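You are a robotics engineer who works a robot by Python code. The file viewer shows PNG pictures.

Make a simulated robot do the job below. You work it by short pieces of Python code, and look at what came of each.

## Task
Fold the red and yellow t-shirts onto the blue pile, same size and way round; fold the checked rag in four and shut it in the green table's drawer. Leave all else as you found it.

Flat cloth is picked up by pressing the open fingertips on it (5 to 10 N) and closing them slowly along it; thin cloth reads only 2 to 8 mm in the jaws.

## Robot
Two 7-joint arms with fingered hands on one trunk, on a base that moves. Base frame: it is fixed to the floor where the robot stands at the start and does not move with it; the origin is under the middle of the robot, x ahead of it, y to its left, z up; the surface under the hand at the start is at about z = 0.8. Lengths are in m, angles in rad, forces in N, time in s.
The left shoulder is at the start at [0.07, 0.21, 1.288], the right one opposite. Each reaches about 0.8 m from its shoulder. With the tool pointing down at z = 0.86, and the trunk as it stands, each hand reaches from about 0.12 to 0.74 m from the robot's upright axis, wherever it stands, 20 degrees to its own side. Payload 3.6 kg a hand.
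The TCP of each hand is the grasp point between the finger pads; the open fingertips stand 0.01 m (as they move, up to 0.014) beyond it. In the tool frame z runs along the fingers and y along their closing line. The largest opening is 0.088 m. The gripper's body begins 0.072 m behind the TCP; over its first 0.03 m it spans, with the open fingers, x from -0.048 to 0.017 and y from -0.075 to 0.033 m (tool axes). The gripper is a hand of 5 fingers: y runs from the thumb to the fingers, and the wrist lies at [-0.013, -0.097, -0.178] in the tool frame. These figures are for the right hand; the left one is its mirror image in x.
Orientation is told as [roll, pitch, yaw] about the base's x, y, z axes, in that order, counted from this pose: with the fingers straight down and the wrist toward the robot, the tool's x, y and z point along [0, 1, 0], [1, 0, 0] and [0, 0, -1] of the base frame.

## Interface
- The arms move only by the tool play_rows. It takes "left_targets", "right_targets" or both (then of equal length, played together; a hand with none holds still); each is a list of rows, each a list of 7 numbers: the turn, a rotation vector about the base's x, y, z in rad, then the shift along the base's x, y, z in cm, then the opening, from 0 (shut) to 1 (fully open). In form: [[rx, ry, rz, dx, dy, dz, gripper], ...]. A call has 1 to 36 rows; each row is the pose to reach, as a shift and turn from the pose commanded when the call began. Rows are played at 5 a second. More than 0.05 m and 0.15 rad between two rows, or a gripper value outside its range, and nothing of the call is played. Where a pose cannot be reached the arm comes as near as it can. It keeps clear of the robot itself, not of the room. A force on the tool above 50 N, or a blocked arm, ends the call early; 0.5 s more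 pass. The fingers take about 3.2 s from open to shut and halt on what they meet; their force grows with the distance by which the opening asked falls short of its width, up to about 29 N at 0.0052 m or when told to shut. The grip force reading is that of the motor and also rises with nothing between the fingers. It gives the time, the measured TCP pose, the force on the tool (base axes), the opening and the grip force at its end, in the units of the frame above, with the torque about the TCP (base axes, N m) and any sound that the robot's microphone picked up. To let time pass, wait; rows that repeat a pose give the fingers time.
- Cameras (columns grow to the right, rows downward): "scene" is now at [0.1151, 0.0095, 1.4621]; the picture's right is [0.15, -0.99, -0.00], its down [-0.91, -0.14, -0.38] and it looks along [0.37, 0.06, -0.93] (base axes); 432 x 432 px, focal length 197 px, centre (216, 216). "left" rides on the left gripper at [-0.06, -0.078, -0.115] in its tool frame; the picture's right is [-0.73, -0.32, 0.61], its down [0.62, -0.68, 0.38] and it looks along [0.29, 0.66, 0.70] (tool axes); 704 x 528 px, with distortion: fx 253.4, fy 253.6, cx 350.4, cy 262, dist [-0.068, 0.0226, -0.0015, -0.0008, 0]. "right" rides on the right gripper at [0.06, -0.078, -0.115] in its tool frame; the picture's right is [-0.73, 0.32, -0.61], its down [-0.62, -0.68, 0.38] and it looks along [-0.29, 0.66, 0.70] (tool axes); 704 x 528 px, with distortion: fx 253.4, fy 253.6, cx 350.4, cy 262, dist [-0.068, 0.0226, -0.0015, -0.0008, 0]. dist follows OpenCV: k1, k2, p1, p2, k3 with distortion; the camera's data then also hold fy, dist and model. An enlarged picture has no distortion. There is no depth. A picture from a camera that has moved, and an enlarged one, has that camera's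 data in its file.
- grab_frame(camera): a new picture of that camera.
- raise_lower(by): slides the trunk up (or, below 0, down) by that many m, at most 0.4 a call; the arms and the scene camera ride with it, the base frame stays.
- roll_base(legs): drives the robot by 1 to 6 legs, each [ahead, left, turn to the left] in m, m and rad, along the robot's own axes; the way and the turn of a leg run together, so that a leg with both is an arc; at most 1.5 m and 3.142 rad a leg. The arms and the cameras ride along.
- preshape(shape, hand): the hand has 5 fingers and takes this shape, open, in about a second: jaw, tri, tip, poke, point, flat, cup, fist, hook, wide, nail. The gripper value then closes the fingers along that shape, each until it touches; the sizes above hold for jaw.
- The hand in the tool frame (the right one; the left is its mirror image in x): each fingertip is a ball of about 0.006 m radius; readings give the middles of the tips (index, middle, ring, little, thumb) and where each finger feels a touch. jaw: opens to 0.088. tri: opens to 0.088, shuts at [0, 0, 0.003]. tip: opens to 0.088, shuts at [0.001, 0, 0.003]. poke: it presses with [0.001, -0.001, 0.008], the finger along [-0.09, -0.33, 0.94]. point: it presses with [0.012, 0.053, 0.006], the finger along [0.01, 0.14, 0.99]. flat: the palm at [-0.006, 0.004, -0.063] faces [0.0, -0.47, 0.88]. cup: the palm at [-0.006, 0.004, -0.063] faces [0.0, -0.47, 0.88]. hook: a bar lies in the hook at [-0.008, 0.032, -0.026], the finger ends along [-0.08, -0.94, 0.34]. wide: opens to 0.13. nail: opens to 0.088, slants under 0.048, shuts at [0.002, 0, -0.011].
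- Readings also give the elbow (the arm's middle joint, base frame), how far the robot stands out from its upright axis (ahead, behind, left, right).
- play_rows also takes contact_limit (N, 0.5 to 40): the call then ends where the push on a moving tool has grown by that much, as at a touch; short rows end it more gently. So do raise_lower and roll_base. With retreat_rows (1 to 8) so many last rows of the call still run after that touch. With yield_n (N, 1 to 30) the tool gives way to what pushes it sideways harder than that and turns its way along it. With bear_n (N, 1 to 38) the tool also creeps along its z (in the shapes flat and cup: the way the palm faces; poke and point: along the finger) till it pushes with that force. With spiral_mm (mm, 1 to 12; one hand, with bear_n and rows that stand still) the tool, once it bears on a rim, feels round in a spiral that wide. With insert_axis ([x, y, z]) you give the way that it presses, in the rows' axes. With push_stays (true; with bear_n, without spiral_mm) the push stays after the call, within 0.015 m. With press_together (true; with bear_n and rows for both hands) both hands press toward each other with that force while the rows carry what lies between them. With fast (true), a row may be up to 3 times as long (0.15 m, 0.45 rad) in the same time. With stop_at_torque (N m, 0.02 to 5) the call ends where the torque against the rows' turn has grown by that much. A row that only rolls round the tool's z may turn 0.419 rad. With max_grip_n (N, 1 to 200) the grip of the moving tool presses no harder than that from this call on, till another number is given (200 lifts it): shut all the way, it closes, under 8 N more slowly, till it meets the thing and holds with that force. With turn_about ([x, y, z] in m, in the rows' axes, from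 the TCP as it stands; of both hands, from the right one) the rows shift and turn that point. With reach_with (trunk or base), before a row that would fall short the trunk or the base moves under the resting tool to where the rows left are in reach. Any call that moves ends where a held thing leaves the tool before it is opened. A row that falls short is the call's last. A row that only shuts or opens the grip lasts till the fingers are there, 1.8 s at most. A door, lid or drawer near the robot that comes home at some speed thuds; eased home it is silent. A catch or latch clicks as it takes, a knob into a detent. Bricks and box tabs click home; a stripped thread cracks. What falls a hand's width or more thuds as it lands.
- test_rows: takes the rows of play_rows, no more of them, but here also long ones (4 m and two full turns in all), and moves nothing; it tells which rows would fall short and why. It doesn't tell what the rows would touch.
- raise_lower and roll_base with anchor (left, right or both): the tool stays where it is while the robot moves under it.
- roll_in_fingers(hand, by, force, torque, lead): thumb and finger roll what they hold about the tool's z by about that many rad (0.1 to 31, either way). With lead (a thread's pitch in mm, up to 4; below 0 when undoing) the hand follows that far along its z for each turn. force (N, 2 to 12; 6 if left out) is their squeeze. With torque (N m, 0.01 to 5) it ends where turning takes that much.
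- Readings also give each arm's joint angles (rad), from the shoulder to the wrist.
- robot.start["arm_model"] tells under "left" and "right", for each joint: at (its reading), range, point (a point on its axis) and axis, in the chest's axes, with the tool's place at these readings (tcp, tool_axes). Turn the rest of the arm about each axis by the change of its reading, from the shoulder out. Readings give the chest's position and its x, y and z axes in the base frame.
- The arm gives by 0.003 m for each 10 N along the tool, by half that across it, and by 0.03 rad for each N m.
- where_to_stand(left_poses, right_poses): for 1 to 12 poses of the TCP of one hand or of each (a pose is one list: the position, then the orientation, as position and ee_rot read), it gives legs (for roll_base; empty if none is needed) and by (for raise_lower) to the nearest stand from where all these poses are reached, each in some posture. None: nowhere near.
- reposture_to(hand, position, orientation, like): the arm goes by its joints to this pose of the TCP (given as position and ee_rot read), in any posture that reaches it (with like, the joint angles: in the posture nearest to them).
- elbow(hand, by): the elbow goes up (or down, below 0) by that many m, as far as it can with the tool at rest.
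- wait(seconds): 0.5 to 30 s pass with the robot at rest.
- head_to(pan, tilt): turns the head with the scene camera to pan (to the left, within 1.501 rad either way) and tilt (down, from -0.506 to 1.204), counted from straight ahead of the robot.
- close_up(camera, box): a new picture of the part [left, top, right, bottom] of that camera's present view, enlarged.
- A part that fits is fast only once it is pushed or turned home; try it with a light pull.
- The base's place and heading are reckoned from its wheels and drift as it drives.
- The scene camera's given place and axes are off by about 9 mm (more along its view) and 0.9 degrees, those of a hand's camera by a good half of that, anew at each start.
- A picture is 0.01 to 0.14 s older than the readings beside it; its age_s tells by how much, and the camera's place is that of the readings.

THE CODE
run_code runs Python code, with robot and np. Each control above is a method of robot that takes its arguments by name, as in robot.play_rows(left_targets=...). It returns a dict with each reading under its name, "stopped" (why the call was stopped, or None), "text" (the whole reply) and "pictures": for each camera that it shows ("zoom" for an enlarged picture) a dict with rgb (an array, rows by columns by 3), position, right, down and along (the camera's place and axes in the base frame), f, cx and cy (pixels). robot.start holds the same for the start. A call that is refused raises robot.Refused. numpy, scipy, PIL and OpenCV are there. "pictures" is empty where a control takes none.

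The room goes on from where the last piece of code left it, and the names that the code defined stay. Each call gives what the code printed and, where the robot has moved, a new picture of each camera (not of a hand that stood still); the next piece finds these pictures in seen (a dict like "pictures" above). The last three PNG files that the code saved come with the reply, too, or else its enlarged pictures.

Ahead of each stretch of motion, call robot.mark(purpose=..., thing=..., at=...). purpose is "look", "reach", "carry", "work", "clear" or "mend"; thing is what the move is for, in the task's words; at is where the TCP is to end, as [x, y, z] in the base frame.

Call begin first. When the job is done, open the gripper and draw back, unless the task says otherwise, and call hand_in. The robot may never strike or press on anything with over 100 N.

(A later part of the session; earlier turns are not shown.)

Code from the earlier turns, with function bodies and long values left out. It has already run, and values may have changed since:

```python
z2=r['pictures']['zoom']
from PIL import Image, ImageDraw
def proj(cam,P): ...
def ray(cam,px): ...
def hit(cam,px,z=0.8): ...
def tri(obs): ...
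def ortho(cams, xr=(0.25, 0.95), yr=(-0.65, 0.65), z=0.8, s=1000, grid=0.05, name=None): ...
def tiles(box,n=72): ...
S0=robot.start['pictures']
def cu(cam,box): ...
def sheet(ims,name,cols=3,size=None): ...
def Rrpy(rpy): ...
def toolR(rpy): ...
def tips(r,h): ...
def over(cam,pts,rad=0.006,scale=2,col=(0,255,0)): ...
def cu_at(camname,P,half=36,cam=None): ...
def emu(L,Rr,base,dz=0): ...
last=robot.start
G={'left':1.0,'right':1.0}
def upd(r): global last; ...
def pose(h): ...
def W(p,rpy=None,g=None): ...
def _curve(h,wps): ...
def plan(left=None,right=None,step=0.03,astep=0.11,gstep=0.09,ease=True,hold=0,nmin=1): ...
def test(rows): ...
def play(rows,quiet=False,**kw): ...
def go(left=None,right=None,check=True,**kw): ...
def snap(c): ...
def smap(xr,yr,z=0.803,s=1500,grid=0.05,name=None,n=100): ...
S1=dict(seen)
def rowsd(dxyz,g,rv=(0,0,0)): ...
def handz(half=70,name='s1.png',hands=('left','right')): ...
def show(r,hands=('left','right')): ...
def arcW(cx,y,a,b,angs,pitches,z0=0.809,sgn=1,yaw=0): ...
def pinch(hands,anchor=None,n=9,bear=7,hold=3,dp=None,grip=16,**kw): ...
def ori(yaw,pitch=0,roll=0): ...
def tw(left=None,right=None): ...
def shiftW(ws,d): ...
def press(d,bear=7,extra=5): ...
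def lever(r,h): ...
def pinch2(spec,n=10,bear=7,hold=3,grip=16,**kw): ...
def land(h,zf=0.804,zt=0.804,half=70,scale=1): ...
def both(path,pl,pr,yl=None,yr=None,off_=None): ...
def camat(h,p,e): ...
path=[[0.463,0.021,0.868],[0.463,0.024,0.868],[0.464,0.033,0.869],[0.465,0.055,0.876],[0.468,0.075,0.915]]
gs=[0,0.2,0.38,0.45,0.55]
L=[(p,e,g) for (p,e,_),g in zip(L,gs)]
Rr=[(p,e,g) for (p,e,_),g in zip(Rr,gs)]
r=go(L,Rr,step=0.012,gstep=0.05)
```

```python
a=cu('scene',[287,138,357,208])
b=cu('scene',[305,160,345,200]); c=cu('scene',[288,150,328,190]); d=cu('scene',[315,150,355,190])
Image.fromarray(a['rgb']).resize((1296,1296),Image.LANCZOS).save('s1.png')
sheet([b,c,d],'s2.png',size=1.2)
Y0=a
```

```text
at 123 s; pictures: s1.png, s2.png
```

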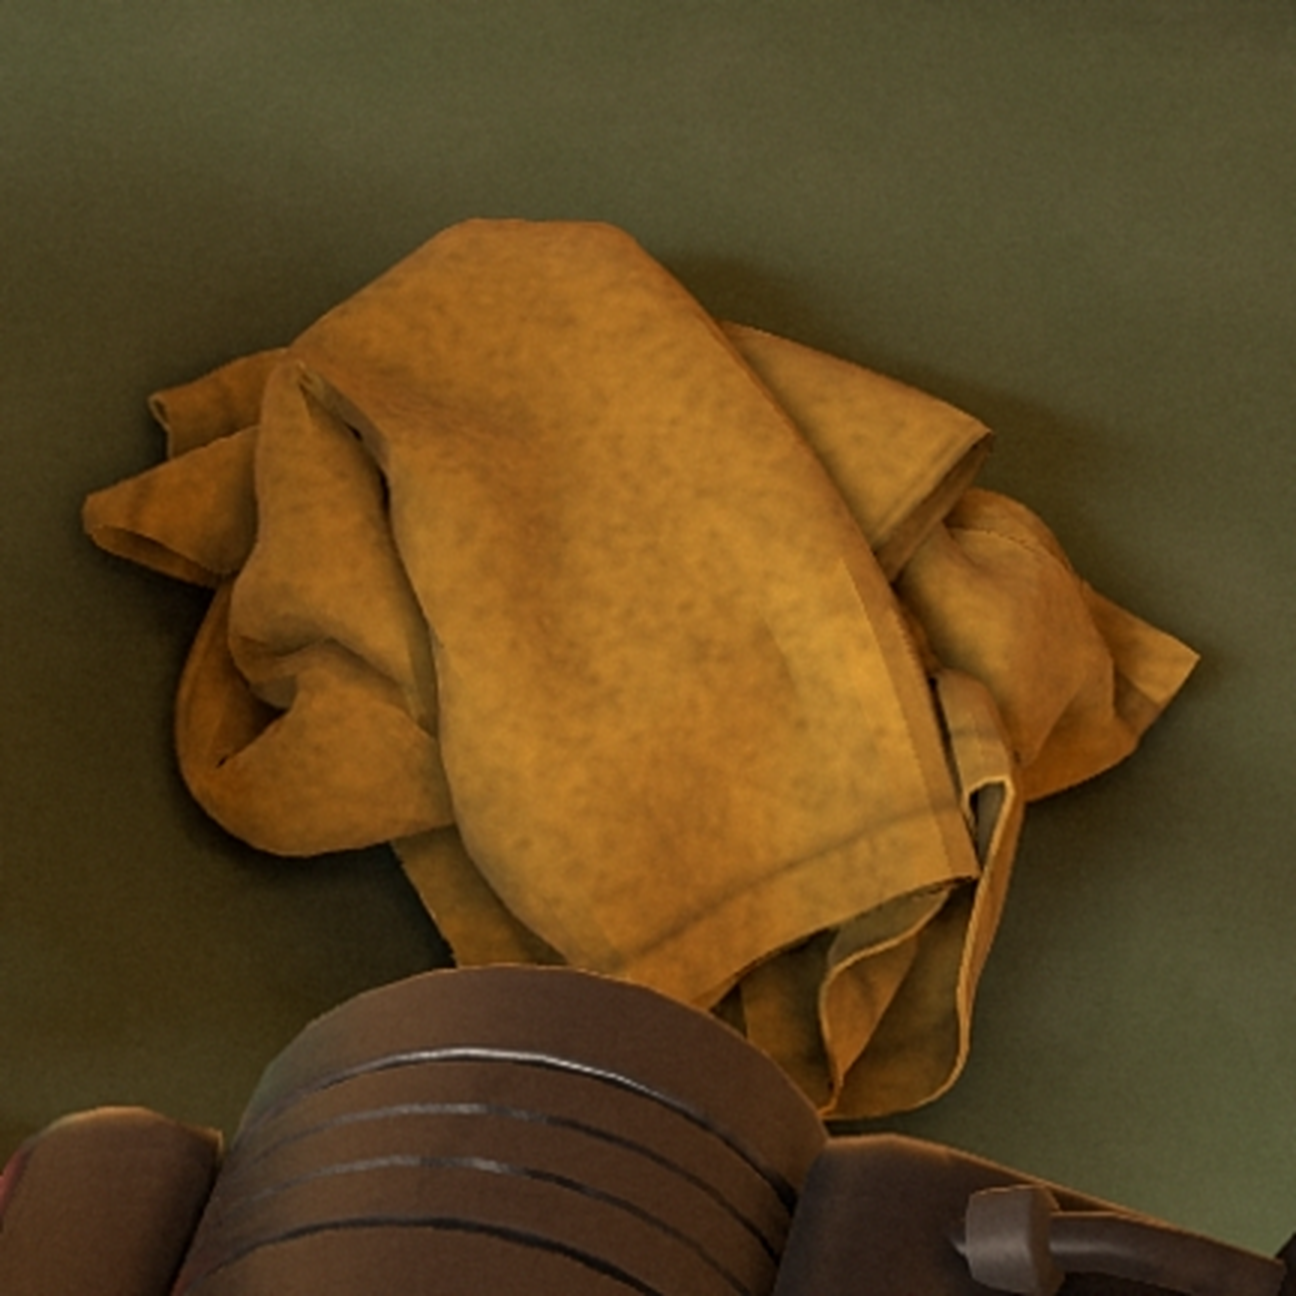

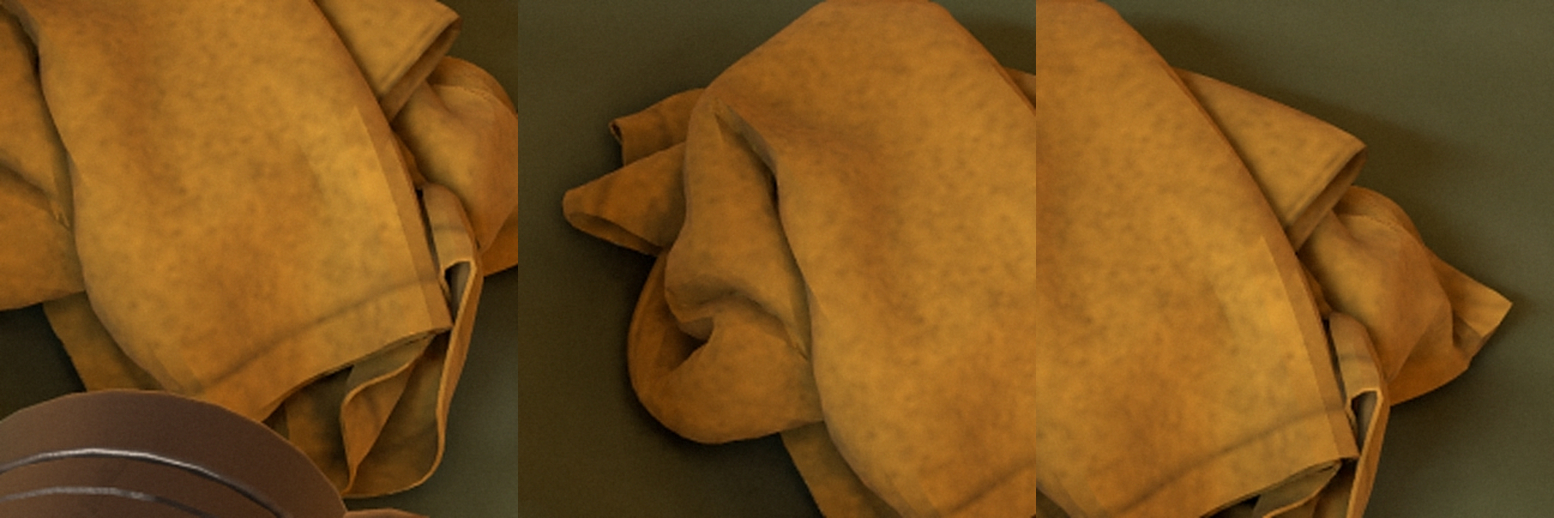

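```python
Image.fromarray(S1['right']['rgb'][330:528,370:570]).resize((1000,990),Image.LANCZOS).save('s1.png')
Image.fromarray(z2['rgb'][30:200,120:300]).resize((1080,1020),Image.LANCZOS).save('s2.png')
for z in(0.83,0.85,0.87): print(z,hit(Y0,(975/3,875/3),z),hit(Y0,(825/3,1115/3),z-0.02))
print(tri([(Y0,(975/3,875/3)),(S1['right'],(508,491))]))
```

```text
0.83 [ 0.67544969 -0.24369898  0.83      ] [ 0.62517058 -0.22072104  0.81      ]
0.85 [ 0.66121678 -0.23139549  0.85      ] [ 0.61282703 -0.20945084  0.83      ]
0.87 [ 0.64698388 -0.21909201  0.87      ] [ 0.60048348 -0.19818064  0.85      ]
(array([ 0.65031533, -0.22286144,  0.86196028]), [0.0019943068079810652, 0.0019943068079813094])
at 123 s; pictures: s1.png, s2.png
```

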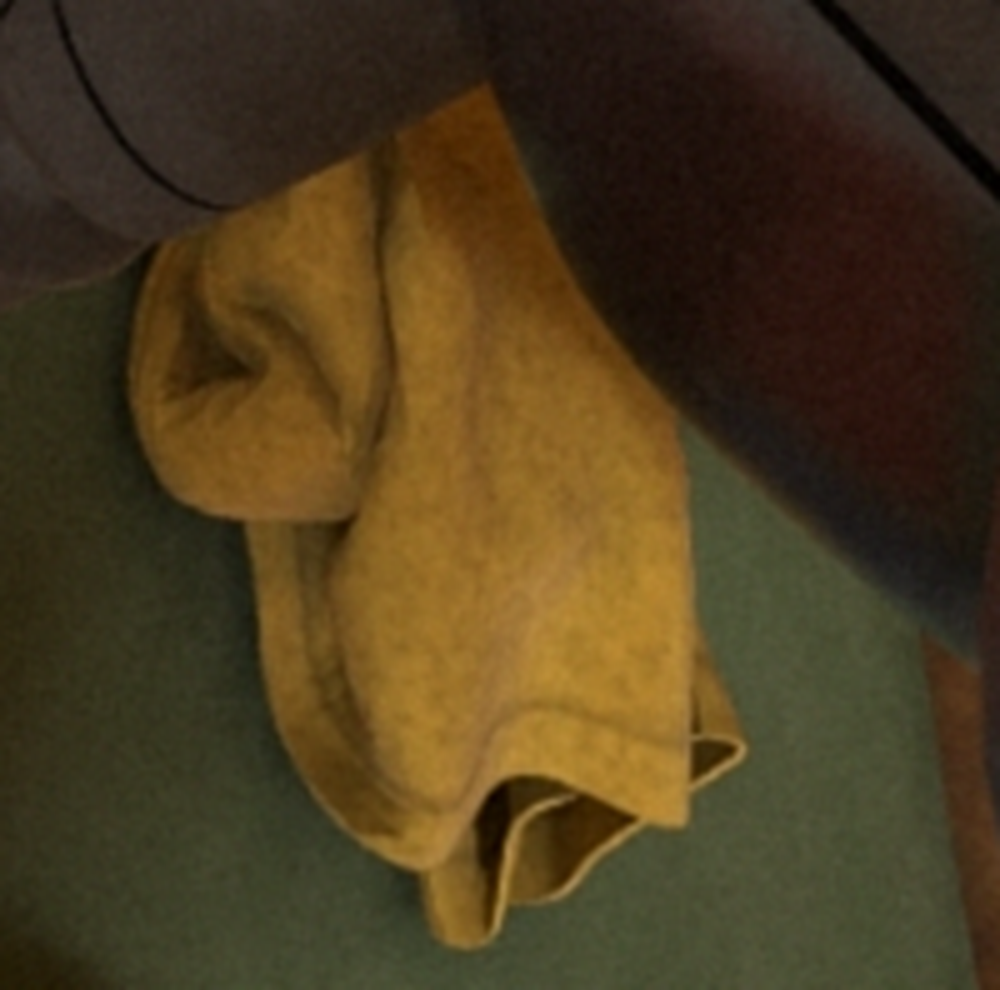

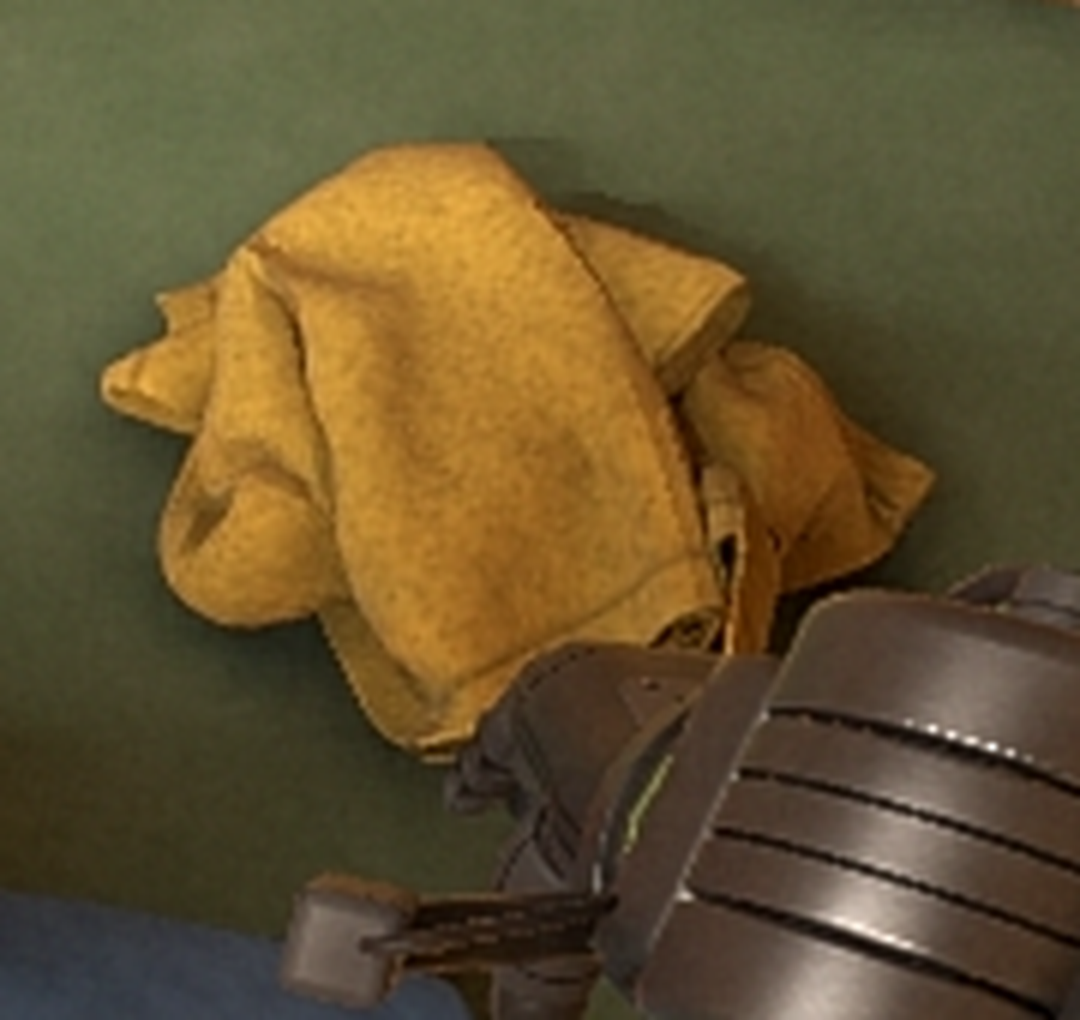

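```python
robot.mark(purpose='reach',thing='yellow t-shirt',at=[0.655,-0.215,0.865])
r=go(left=[W([0.53,0.22,0.96],ori(-1.2,-0.1),0.6),W([0.50,0.42,0.98],ori(-0.6,-0.3),0.6)],
     right=[W([0.46,-0.06,0.945],ori(0.85,-0.25),0.55),W([0.59,-0.22,0.905],ori(0.2,-0.6),0.5)],step=0.035,astep=0.12,hold=1)
print(r['stands out'])
A=np.array([0.65,-0.223,0.862])
c1=cu_at('right',A,90); c2=cu_at('scene',A,30)
sheet([over(c1,[A],0.003,1),over(c2,[A],0.003,1)],'s1.png',cols=2,size=1.4)
smap((0.3,0.7),(-0.3,0.2),s=1800,z=0.86,grid=0.02,name='o1.png');
```

```text
t 127.2 stopped None
  left [0.5001, 0.4199, 0.9805] [0.0, -0.293, -0.606] F [0.2, -0.5, -0.3] Tq [0.01, -0.01, 0.03] w 0.0524 g 0.1 elb [0.191, 0.669, 1.274]
    tips [[-0.0056, 0.0319, 0.0044], [0.01, 0.0332, 0.0036], [0.0244, 0.0327, 0.0002], [0.0362, 0.034, -0.0105], [-0.0005, -0.0336, 0.0029]]
  right [0.5899, -0.2202, 0.9047] [-0.005, -0.597, 0.206] F [0.5, 0.2, 0.3] Tq [0.01, 0.04, -0.08] w 0.0452 g 0.1 elb [0.151, -0.292, 1.122]
    tips [[0.005, 0.0287, 0.0032], [-0.0091, 0.0285, 0.0029], [-0.0229, 0.0295, 0.0009], [-0.0356, 0.0295, -0.0098], [-0.0003, -0.029, 0.0031]]
[0.54, 0.27, 0.58, 0.52]
at 127 s; pictures: scene, right, left, s1.png, o1.png
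```

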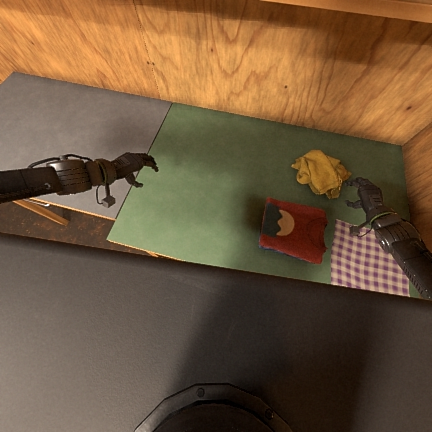

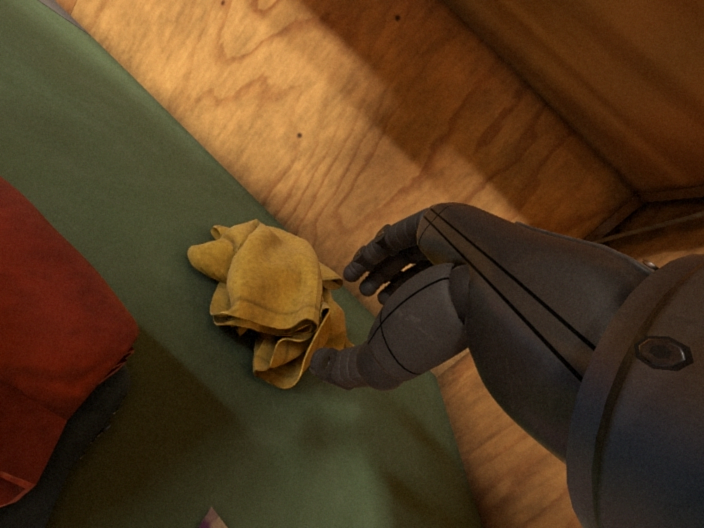

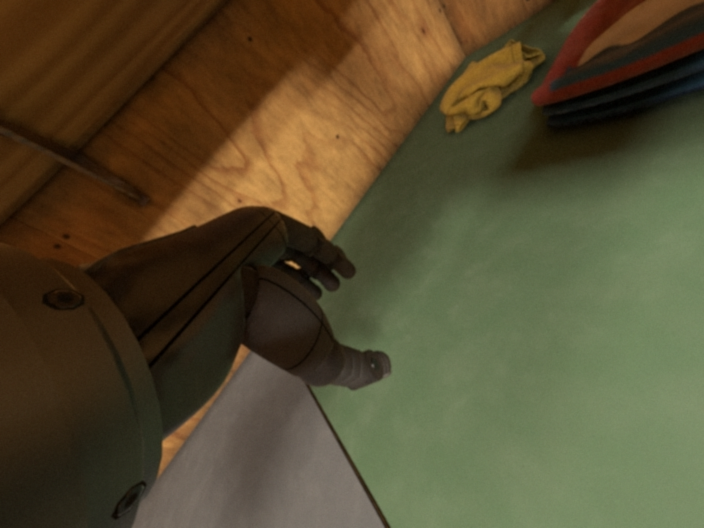

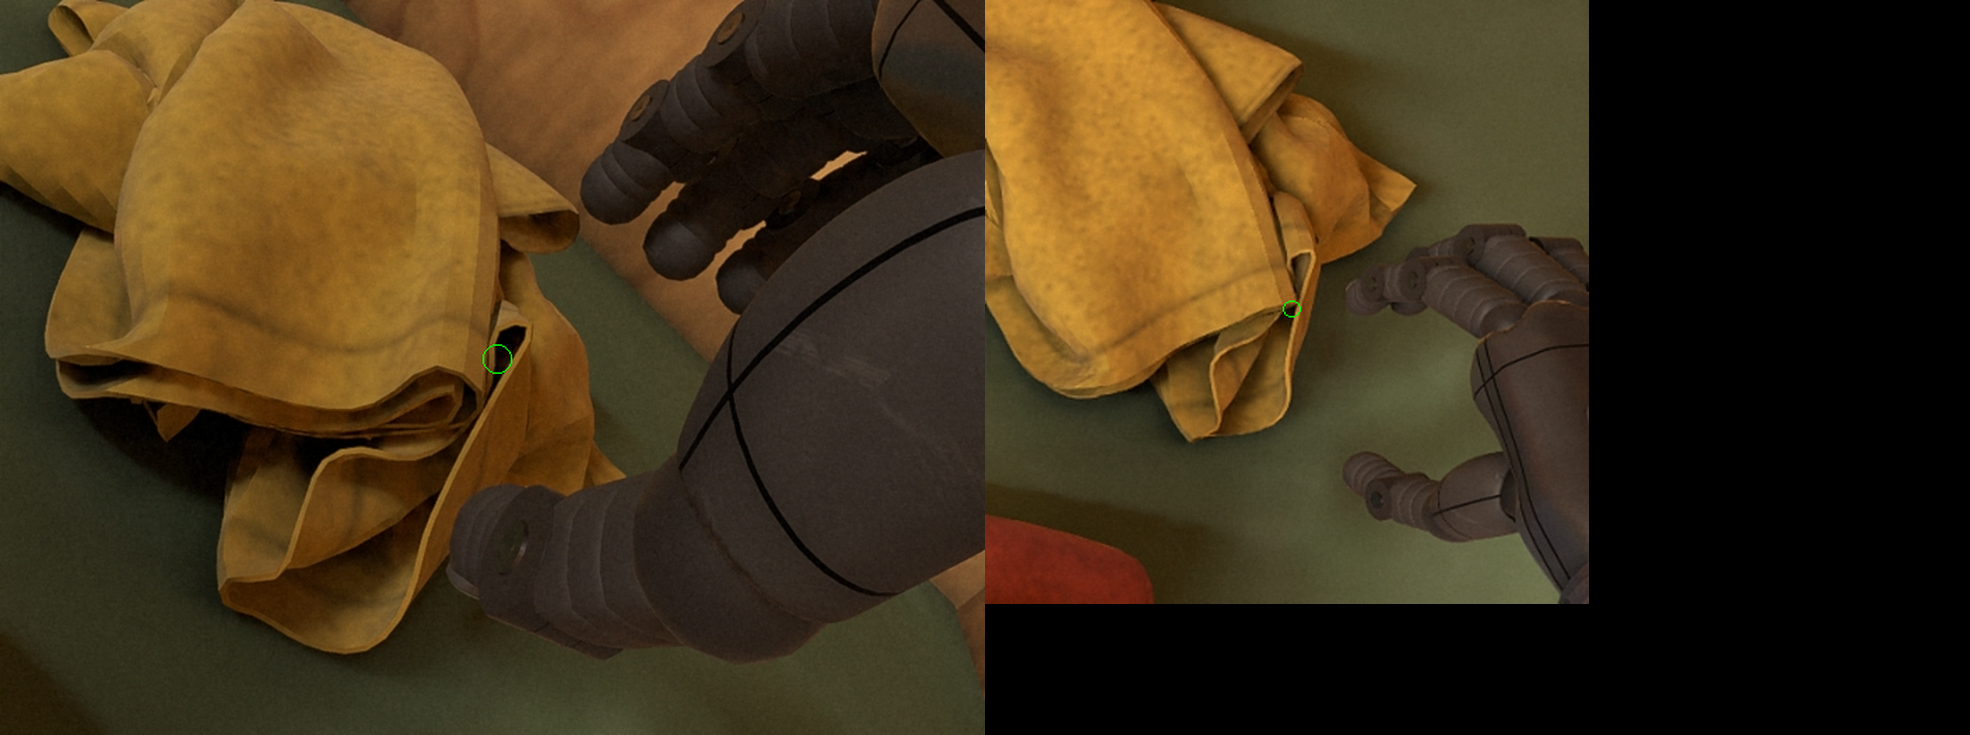

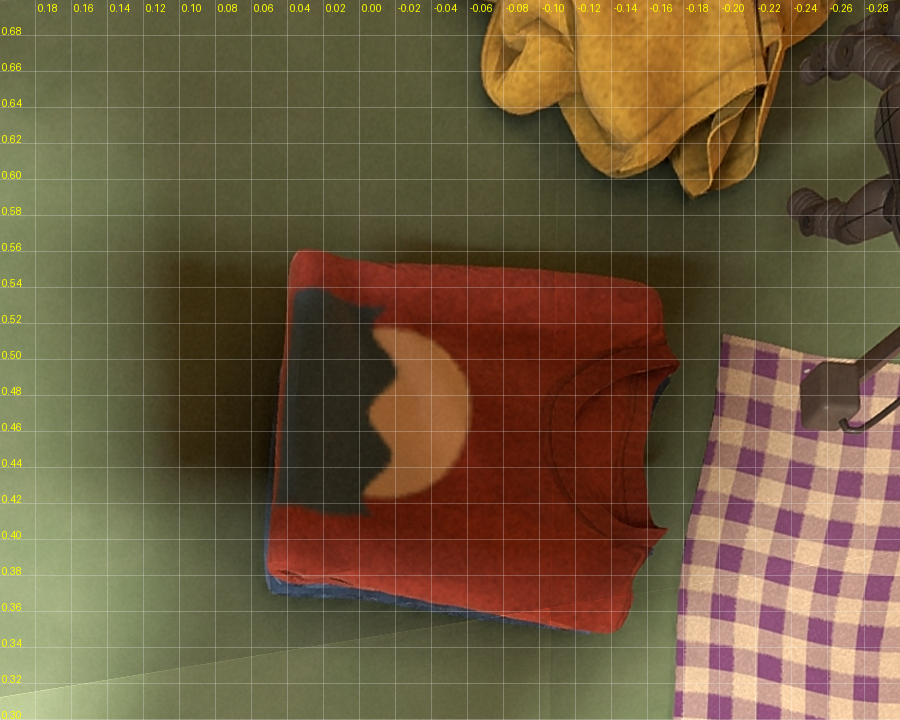

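```python
h1=cu('right',[195,285,285,352]); h2=cu('right',[240,325,330,392]); h3=cu('right',[265,295,355,362])
def brighten(c,g=0.6): return (255*(c['rgb']/255.)**g).astype(np.uint8)
sheet([brighten(h1),brighten(h2),brighten(h3)],'s1.png',cols=2)
k1=cu('scene',[312,172,344,204]); k2=cu_at('left',[0.63,-0.17,0.845],36)
sheet([Image.fromarray(brighten(k1,0.8)).resize((864,864),Image.LANCZOS),brighten(k2,0.7)],'s2.png',cols=2)
```

```text
at 127 s; pictures: s1.png, s2.png
```

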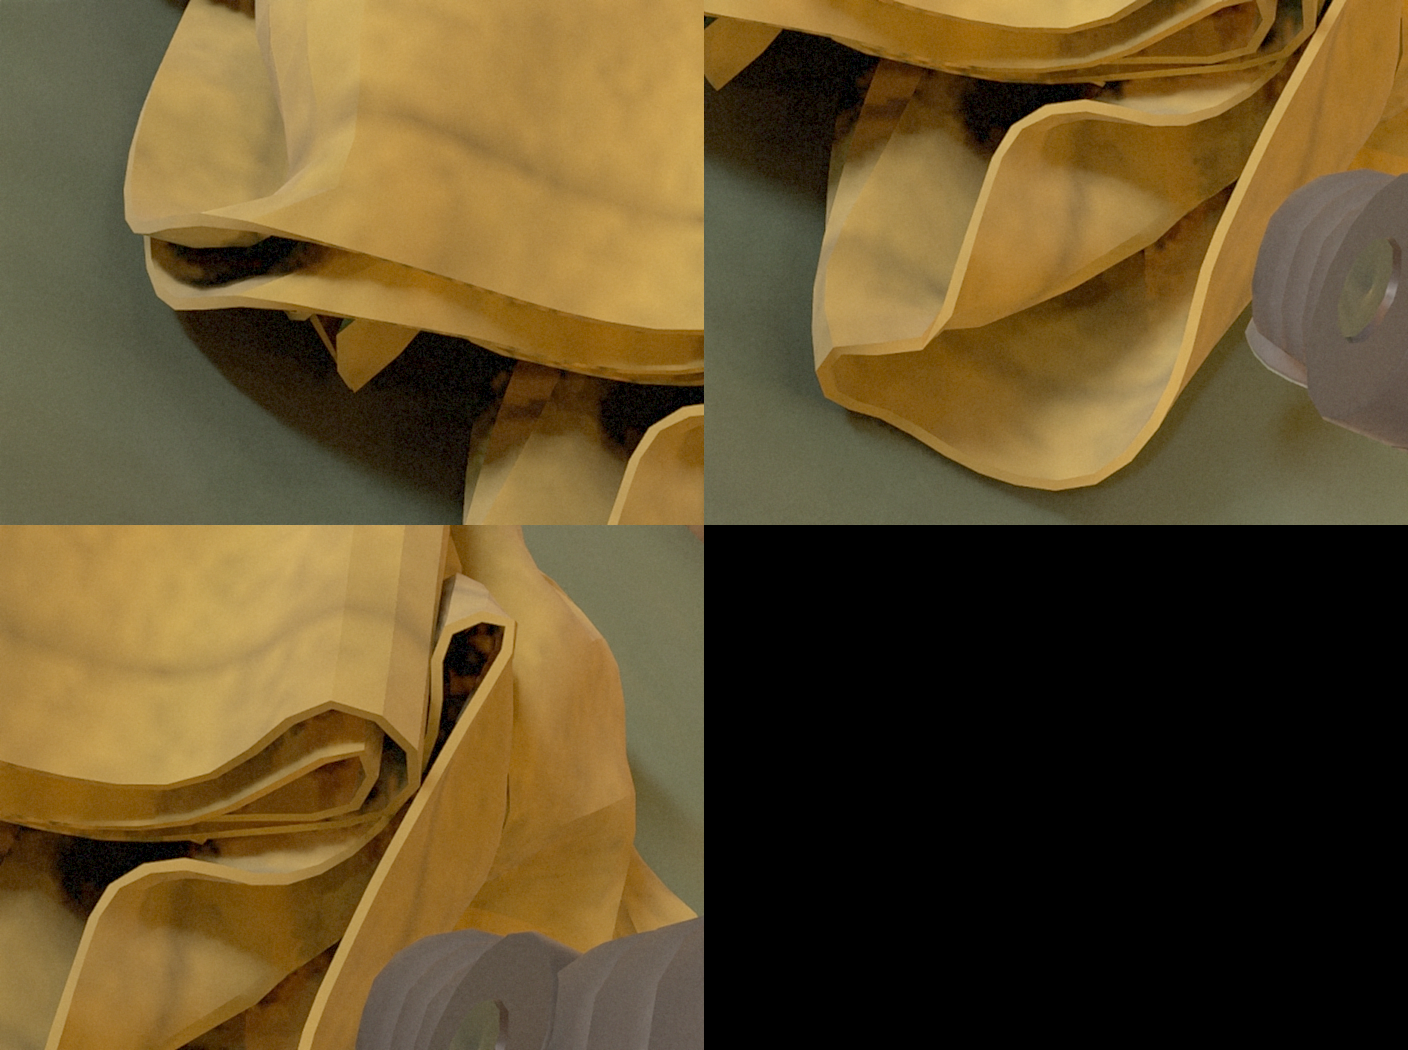

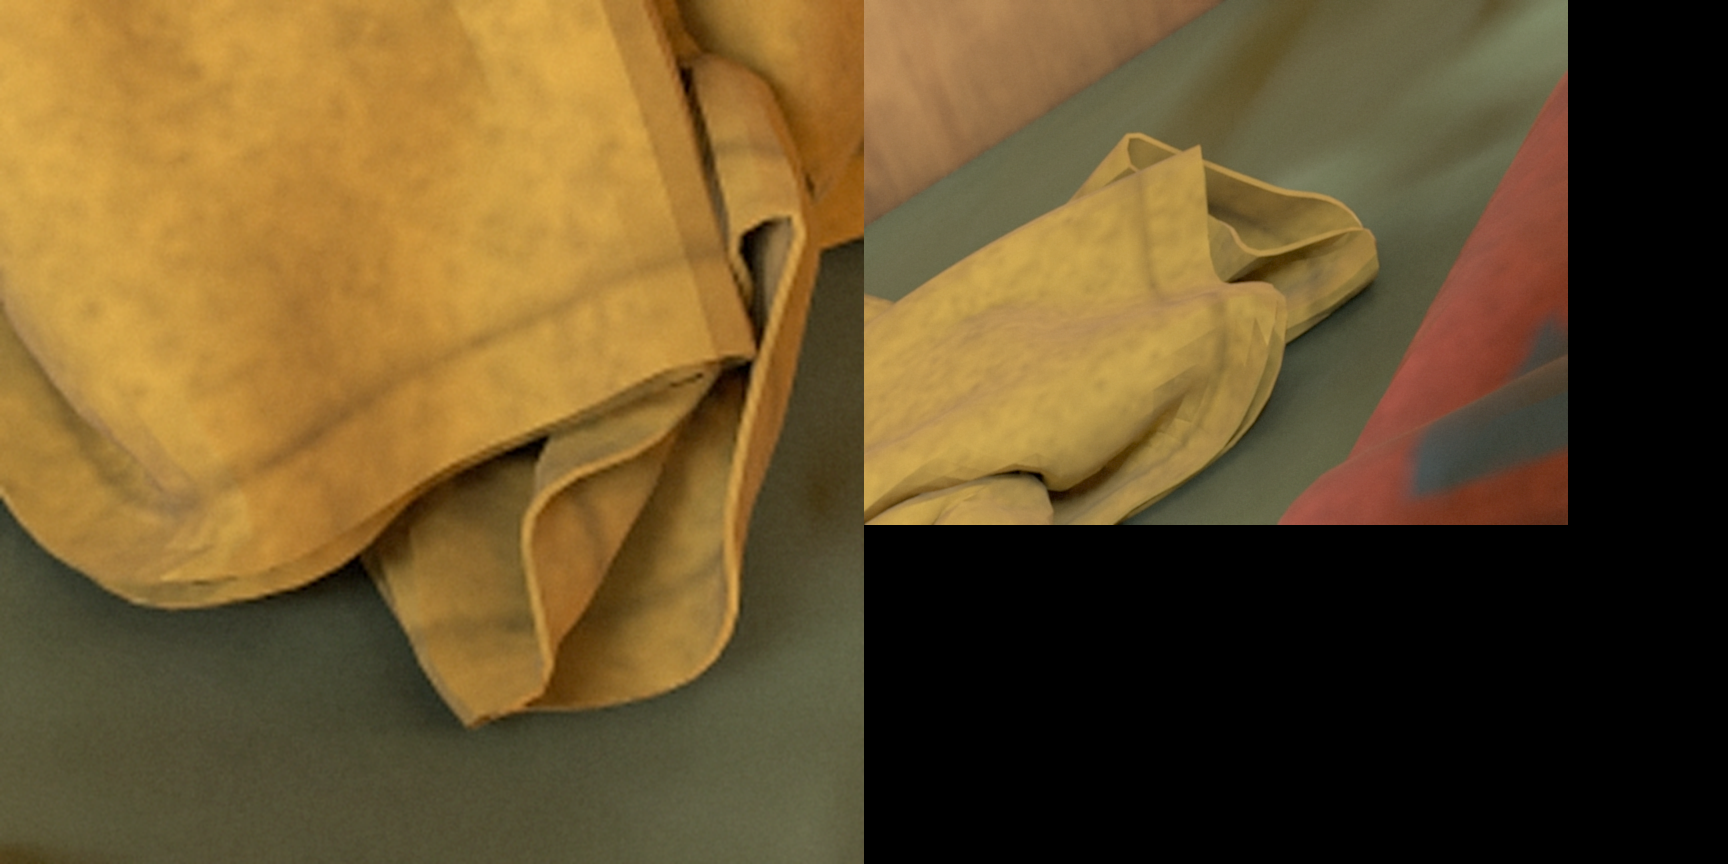

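```python
print('B',tri([(h2,(122,378)),(k1,(235,362))]),tri([(h2,(122,378)),(k1,(235,362)),(k2,(512,262))]))
print('upper kink',tri([(h2,(228,340)),(k1,(274,345))]))
print('upper crest',tri([(h2,(320,122)),(k1,(265,252))]))
print('lower bend',tri([(h2,(400,478)),(k1,(358,332))]))
print('seam further', hit(k1,(182,280),0.815), hit(h2,(122,210),0.815),hit(h2,(140,110),0.815))
```

```text
B (array([ 0.62432833, -0.21499359,  0.79908987]), [0.003235266070460868, 0.0032352660704608083]) (array([ 0.61727317, -0.21251845,  0.80699681]), [0.0036635943933636364, 0.004326391265459871, 0.0015358537922627185])
upper kink (array([ 0.62553275, -0.22044486,  0.80979144]), [0.0030551272638038923, 0.0030551272638040107])
upper crest (array([ 0.64999052, -0.21403283,  0.81958381]), [0.0030303006446195098, 0.003030300644619719])
lower bend (array([ 0.64065415, -0.25016756,  0.79833149]), [0.004077831664815908, 0.004077831664815928])
seam further [ 0.64212919 -0.1956056   0.815     ] [ 0.62009586 -0.20028638  0.815     ] [ 0.63343095 -0.19499856  0.815     ]
at 127 s; pictures: none, as the robot has not moved
```

```python
print(hit(h2,(122,378),0.808))
robot.mark(purpose='reach',thing='yellow t-shirt',at=[0.614,-0.218,0.816])
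r=go(right=[W([0.604,-0.221,0.842],ori(0.42,-0.3),0.36)],step=0.02,hold=1)
T=tips(last,'right'); 
c1=cu_at('right',[0.615,-0.213,0.81],60); c2=cu_at('scene',[0.615,-0.213,0.81],22)
Tl=T+[0.008,0.003,-0.025]
sheet([over(c1,Tl[[0,1,2,4]],0.003,1),over(c2,Tl[[0,1,2,4]],0.003,1)],'s1.png',cols=2,size=1.3); print(Tl)
```

```text
[ 0.6108633  -0.21133782  0.808     ]
t 128.8 stopped None
  right [0.6042, -0.2216, 0.8416] [0.002, -0.305, 0.419] F [0.4, 0.0, 0.1] Tq [-0.01, 0.06, -0.02] w 0.0323 g 0.0 elb [0.261, -0.3121, 1.182]
    tips [[0.0052, 0.021, 0.0023], [-0.009, 0.0222, 0.0031], [-0.0233, 0.0225, 0.0], [-0.036, 0.0242, -0.0098], [0.0005, -0.0238, 0.0017]]
[[ 0.62900865 -0.20541643  0.82072223]
 [ 0.63605806 -0.2178197   0.82029242]
 [ 0.64129735 -0.23114715  0.82331215]
 [ 0.64527222 -0.24330091  0.8331461 ]
 [ 0.59172347 -0.22716864  0.80783244]]
at 129 s; pictures: scene, right, s1.png
```

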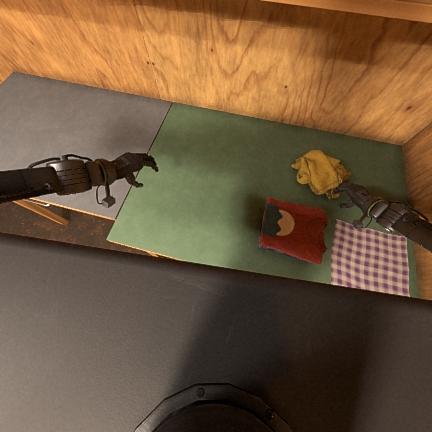

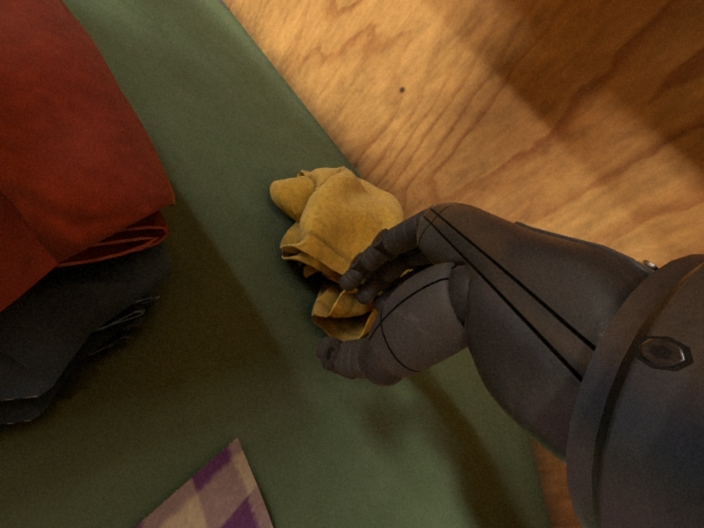

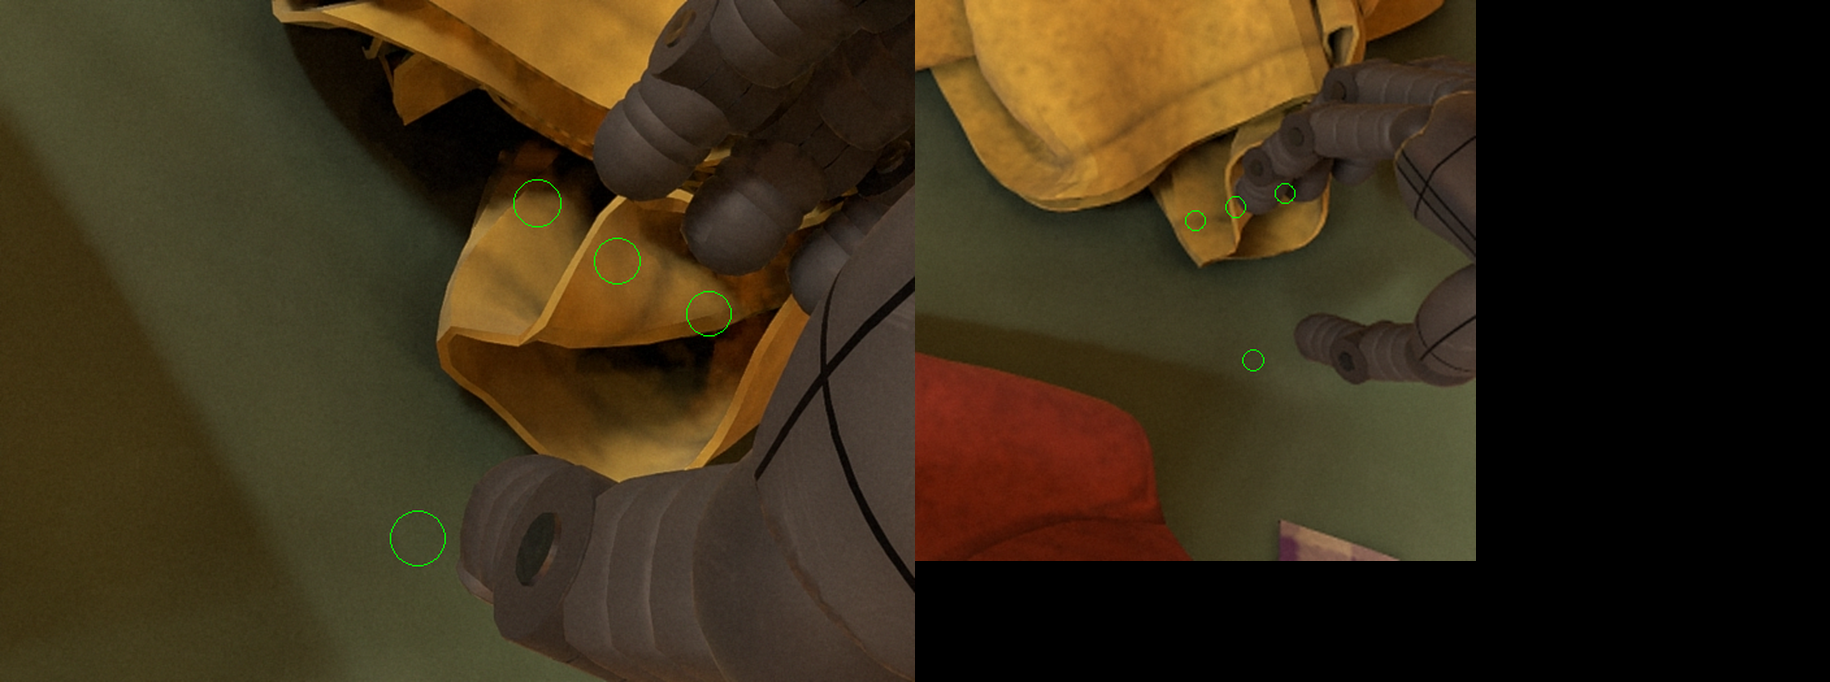

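```python
fr=[0.3,0.65,0.9,1,1,1,1]
xa=toolR(pose('right')[1])[:,0]
r=play(dict(right_targets=[rowsd(np.array([0.016,0.008,-0.0255])*k,G['right'],xa*0.1*k) for k in fr]),bear_n=5)
c1=cu_at('right',pose('right')[0],55)
r=pinch2(dict(right=(0.7,0.03,0.05)),n=9,bear=6,grip=20)
c2=cu_at('right',pose('right')[0],55)
sheet([c1,c2],'s1.png',cols=2)
```

```text
t 130.7 stopped None
  right [0.6207, -0.2133, 0.8154] [-0.002, -0.199, 0.421] F [-2.48, -0.99, 9.09] Tq [-0.05, 0.24, -0.02] w 0.0309 g 0.1 elb [0.303, -0.29, 1.181]
    tips [[0.0052, 0.021, 0.0023], [-0.009, 0.0222, 0.0031], [-0.0233, 0.0225, 0.0], [-0.036, 0.0242, -0.0098], [0.0, -0.0233, 0.0027]]
  | right_touch: [-, -, -, -, [0.003, -0.0258, 0.0101]]
t 133.7 stopped None
  right [0.6309, -0.2083, 0.8092] [0.002, -0.155, 0.419] F [-1.24, -0.86, 6.64] Tq [0.04, -0.09, 0.01] w 0.0065 g 20.1 elb [0.323, -0.279, 1.184]
    tips [[0.0037, 0.0093, 0.0027], [-0.0092, 0.0072, 0.0019], [-0.0227, 0.0047, 0.0001], [-0.0355, 0.0077, -0.0105], [0.0007, 0.0052, -0.0028]]
at 134 s; pictures: scene, right, s1.png
```

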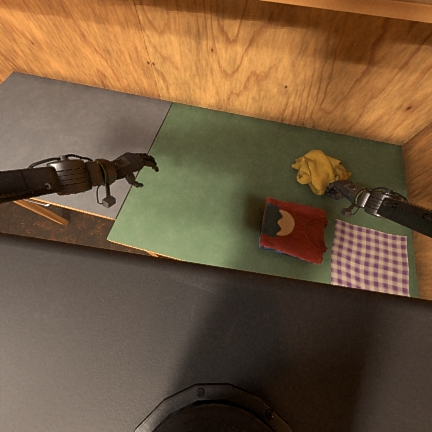

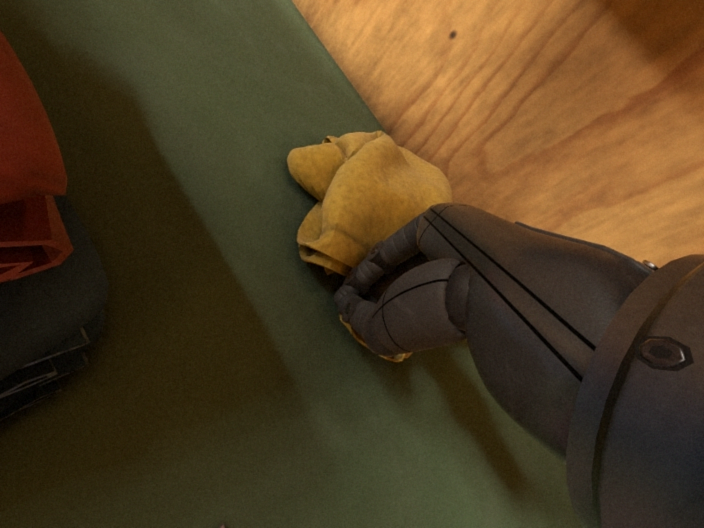

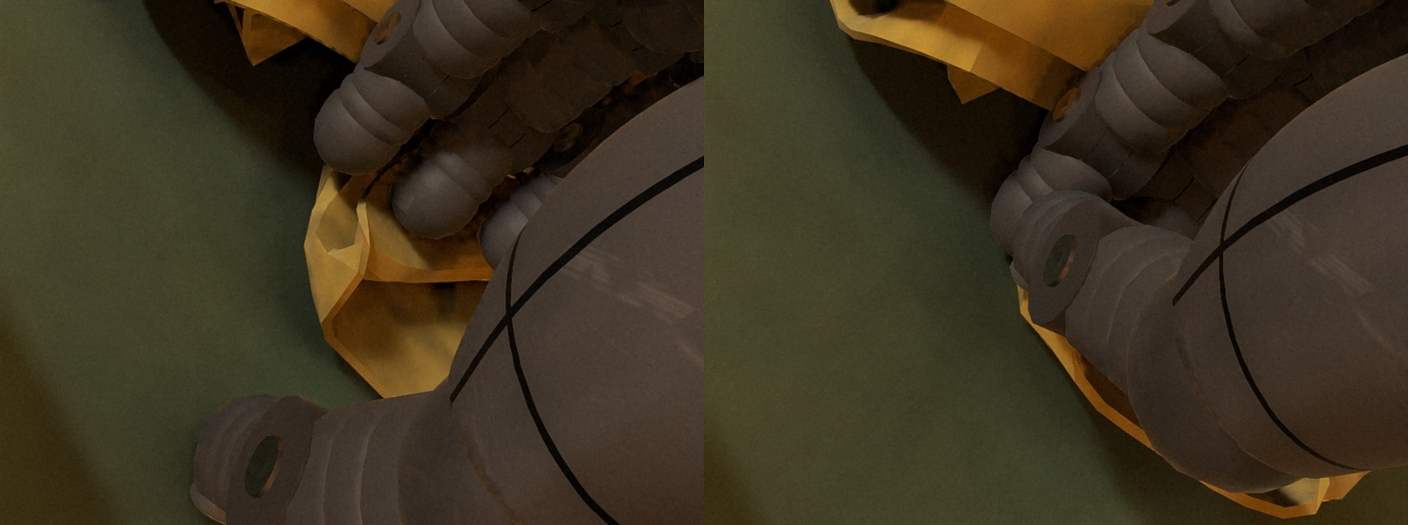

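```python
robot.mark(purpose='carry',thing='yellow t-shirt',at=[0.58,0.15,1.35])
r=go(right=[W([0.622,-0.212,0.835],ori(0.42,-0.15)),W([0.622,-0.205,0.885],ori(0.42,-0.15))],step=0.015)
c1=cu_at('right',pose('right')[0],70); c2=cu_at('scene',pose('right')[0],28); c3=cu_at('left',pose('right')[0],44)
sheet([c1,c2,c3],'s1.png',cols=2)
```

```text
t 135.6 stopped None
  right [0.6222, -0.2053, 0.8833] [-0.007, -0.15, 0.421] F [0.2, 0.1, -0.5] Tq [0.04, -0.02, -0.05] w 0.0068 g 19.9 elb [0.311, -0.315, 1.252]
    tips [[0.0034, 0.0094, 0.0031], [-0.0092, 0.0072, 0.0019], [-0.0227, 0.0047, 0.0001], [-0.0355, 0.0077, -0.0105], [0.0016, 0.0046, -0.0031]]
at 136 s; pictures: scene, right, s1.png
```

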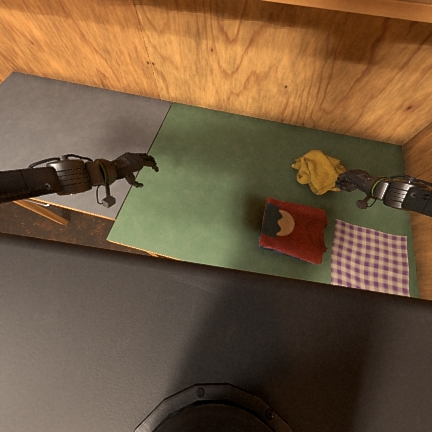

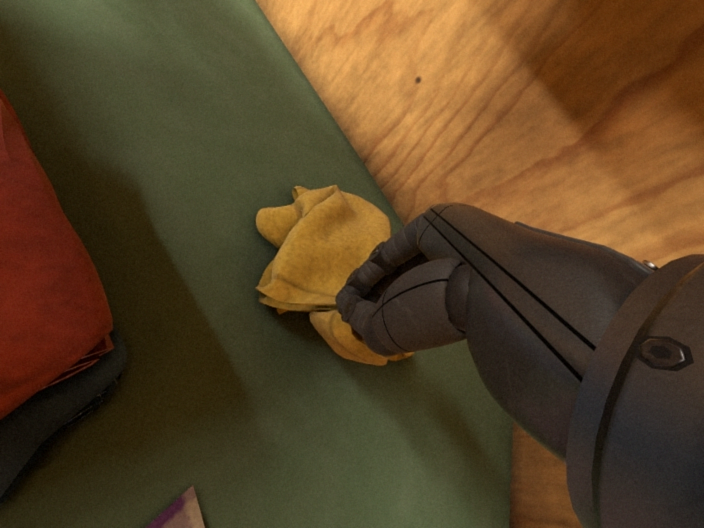

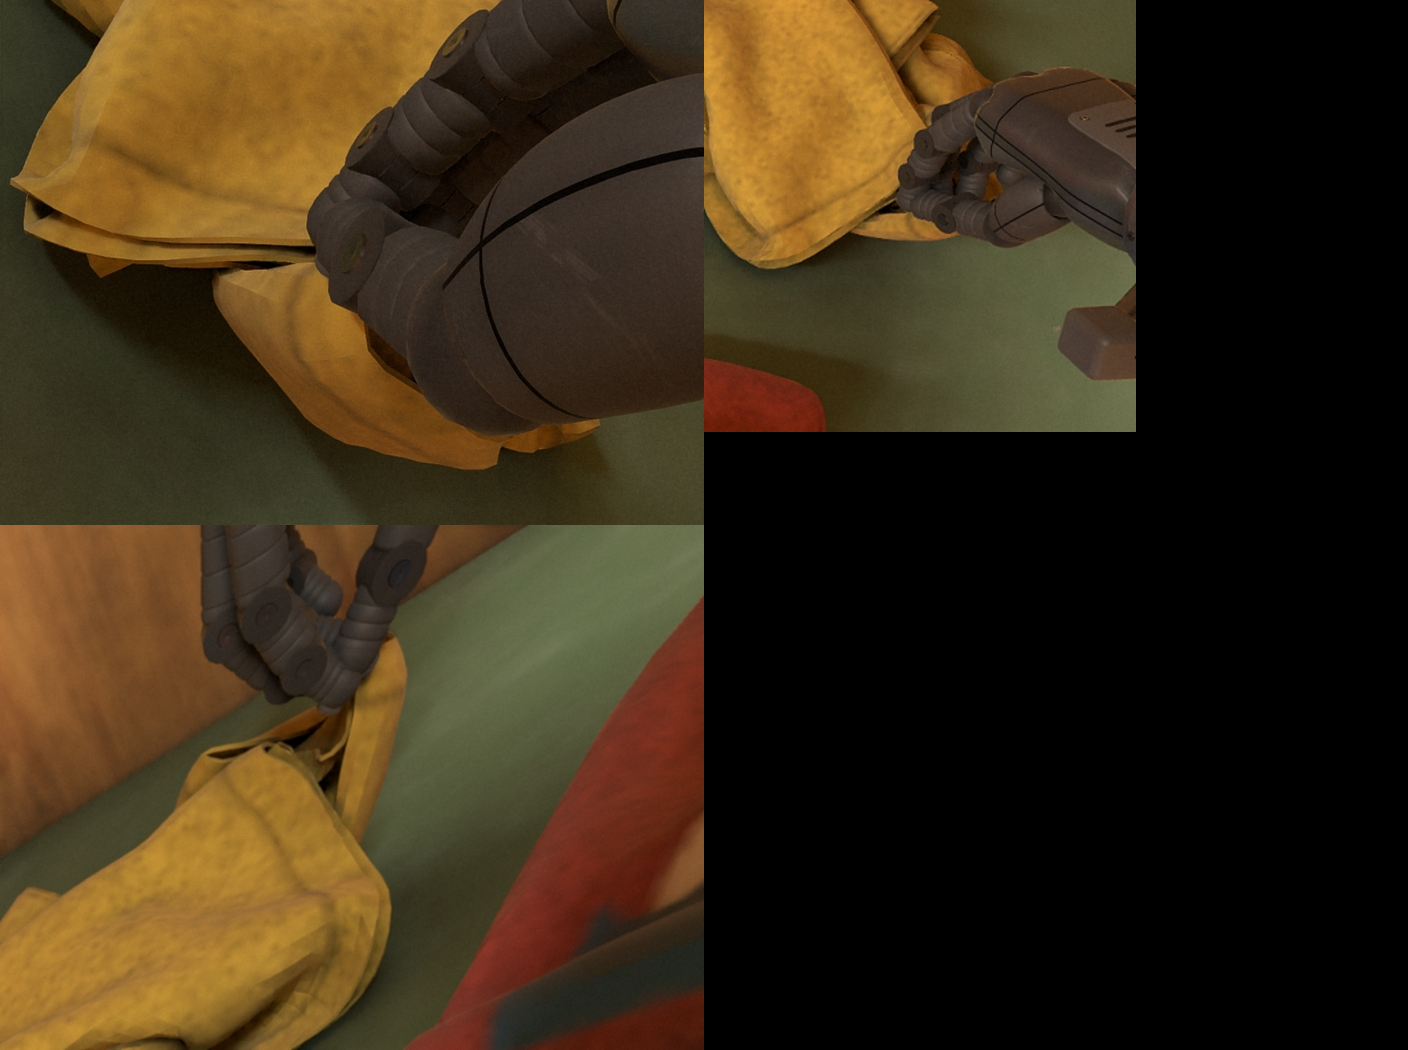

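```python
sc=snap('scene')
sheet([Image.fromarray(c['rgb'][:110,150:]).resize((282*3,330),Image.LANCZOS) for c in(S0['scene'],S1['scene'],sc)],'s1.png',cols=1)
for c in(S0['scene'],S1['scene'],sc): print(c['position'])
```

```text
[0.1151 0.0095 1.4621]
[0.2949 0.2323 1.462 ]
[0.2028 0.1652 1.4926]
at 136 s; pictures: s1.png
```

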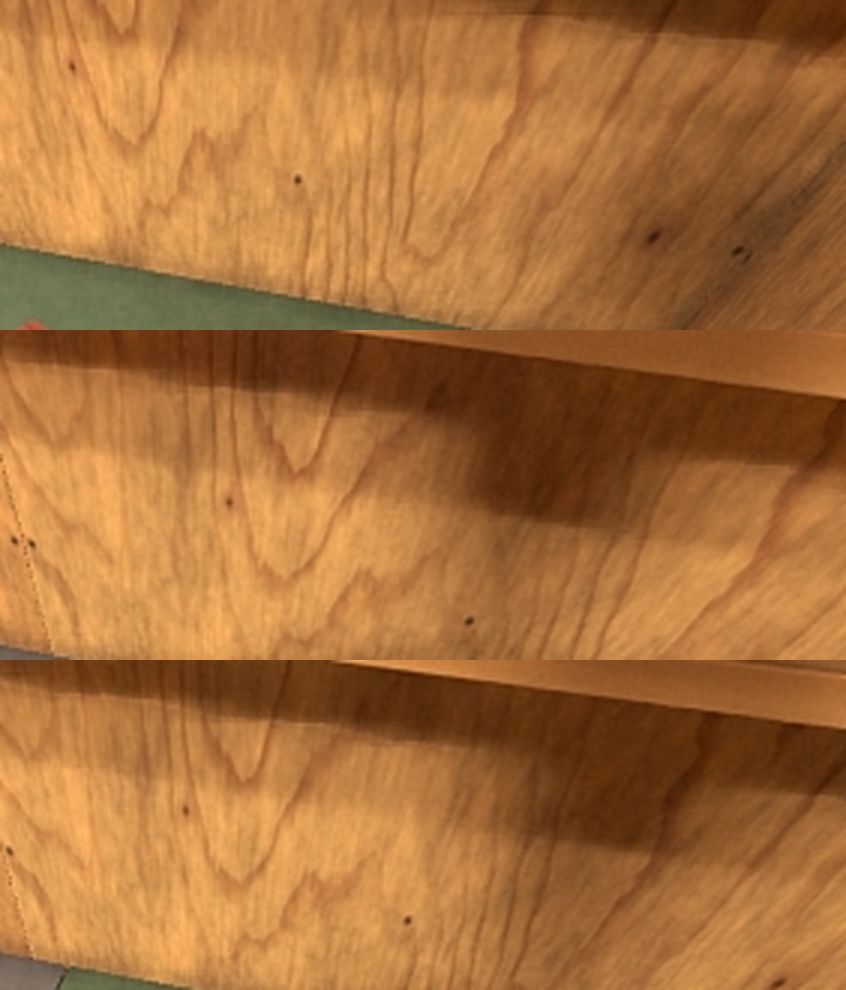

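```python
robot.mark(purpose='look',thing='yellow t-shirt',at=pose('right')[0].tolist())
r=upd(robot.head_to(pan=0.0,tilt=0.7))
print(r['pictures'].keys())
```

```text
dict_keys([])
at 137 s; pictures: scene
```

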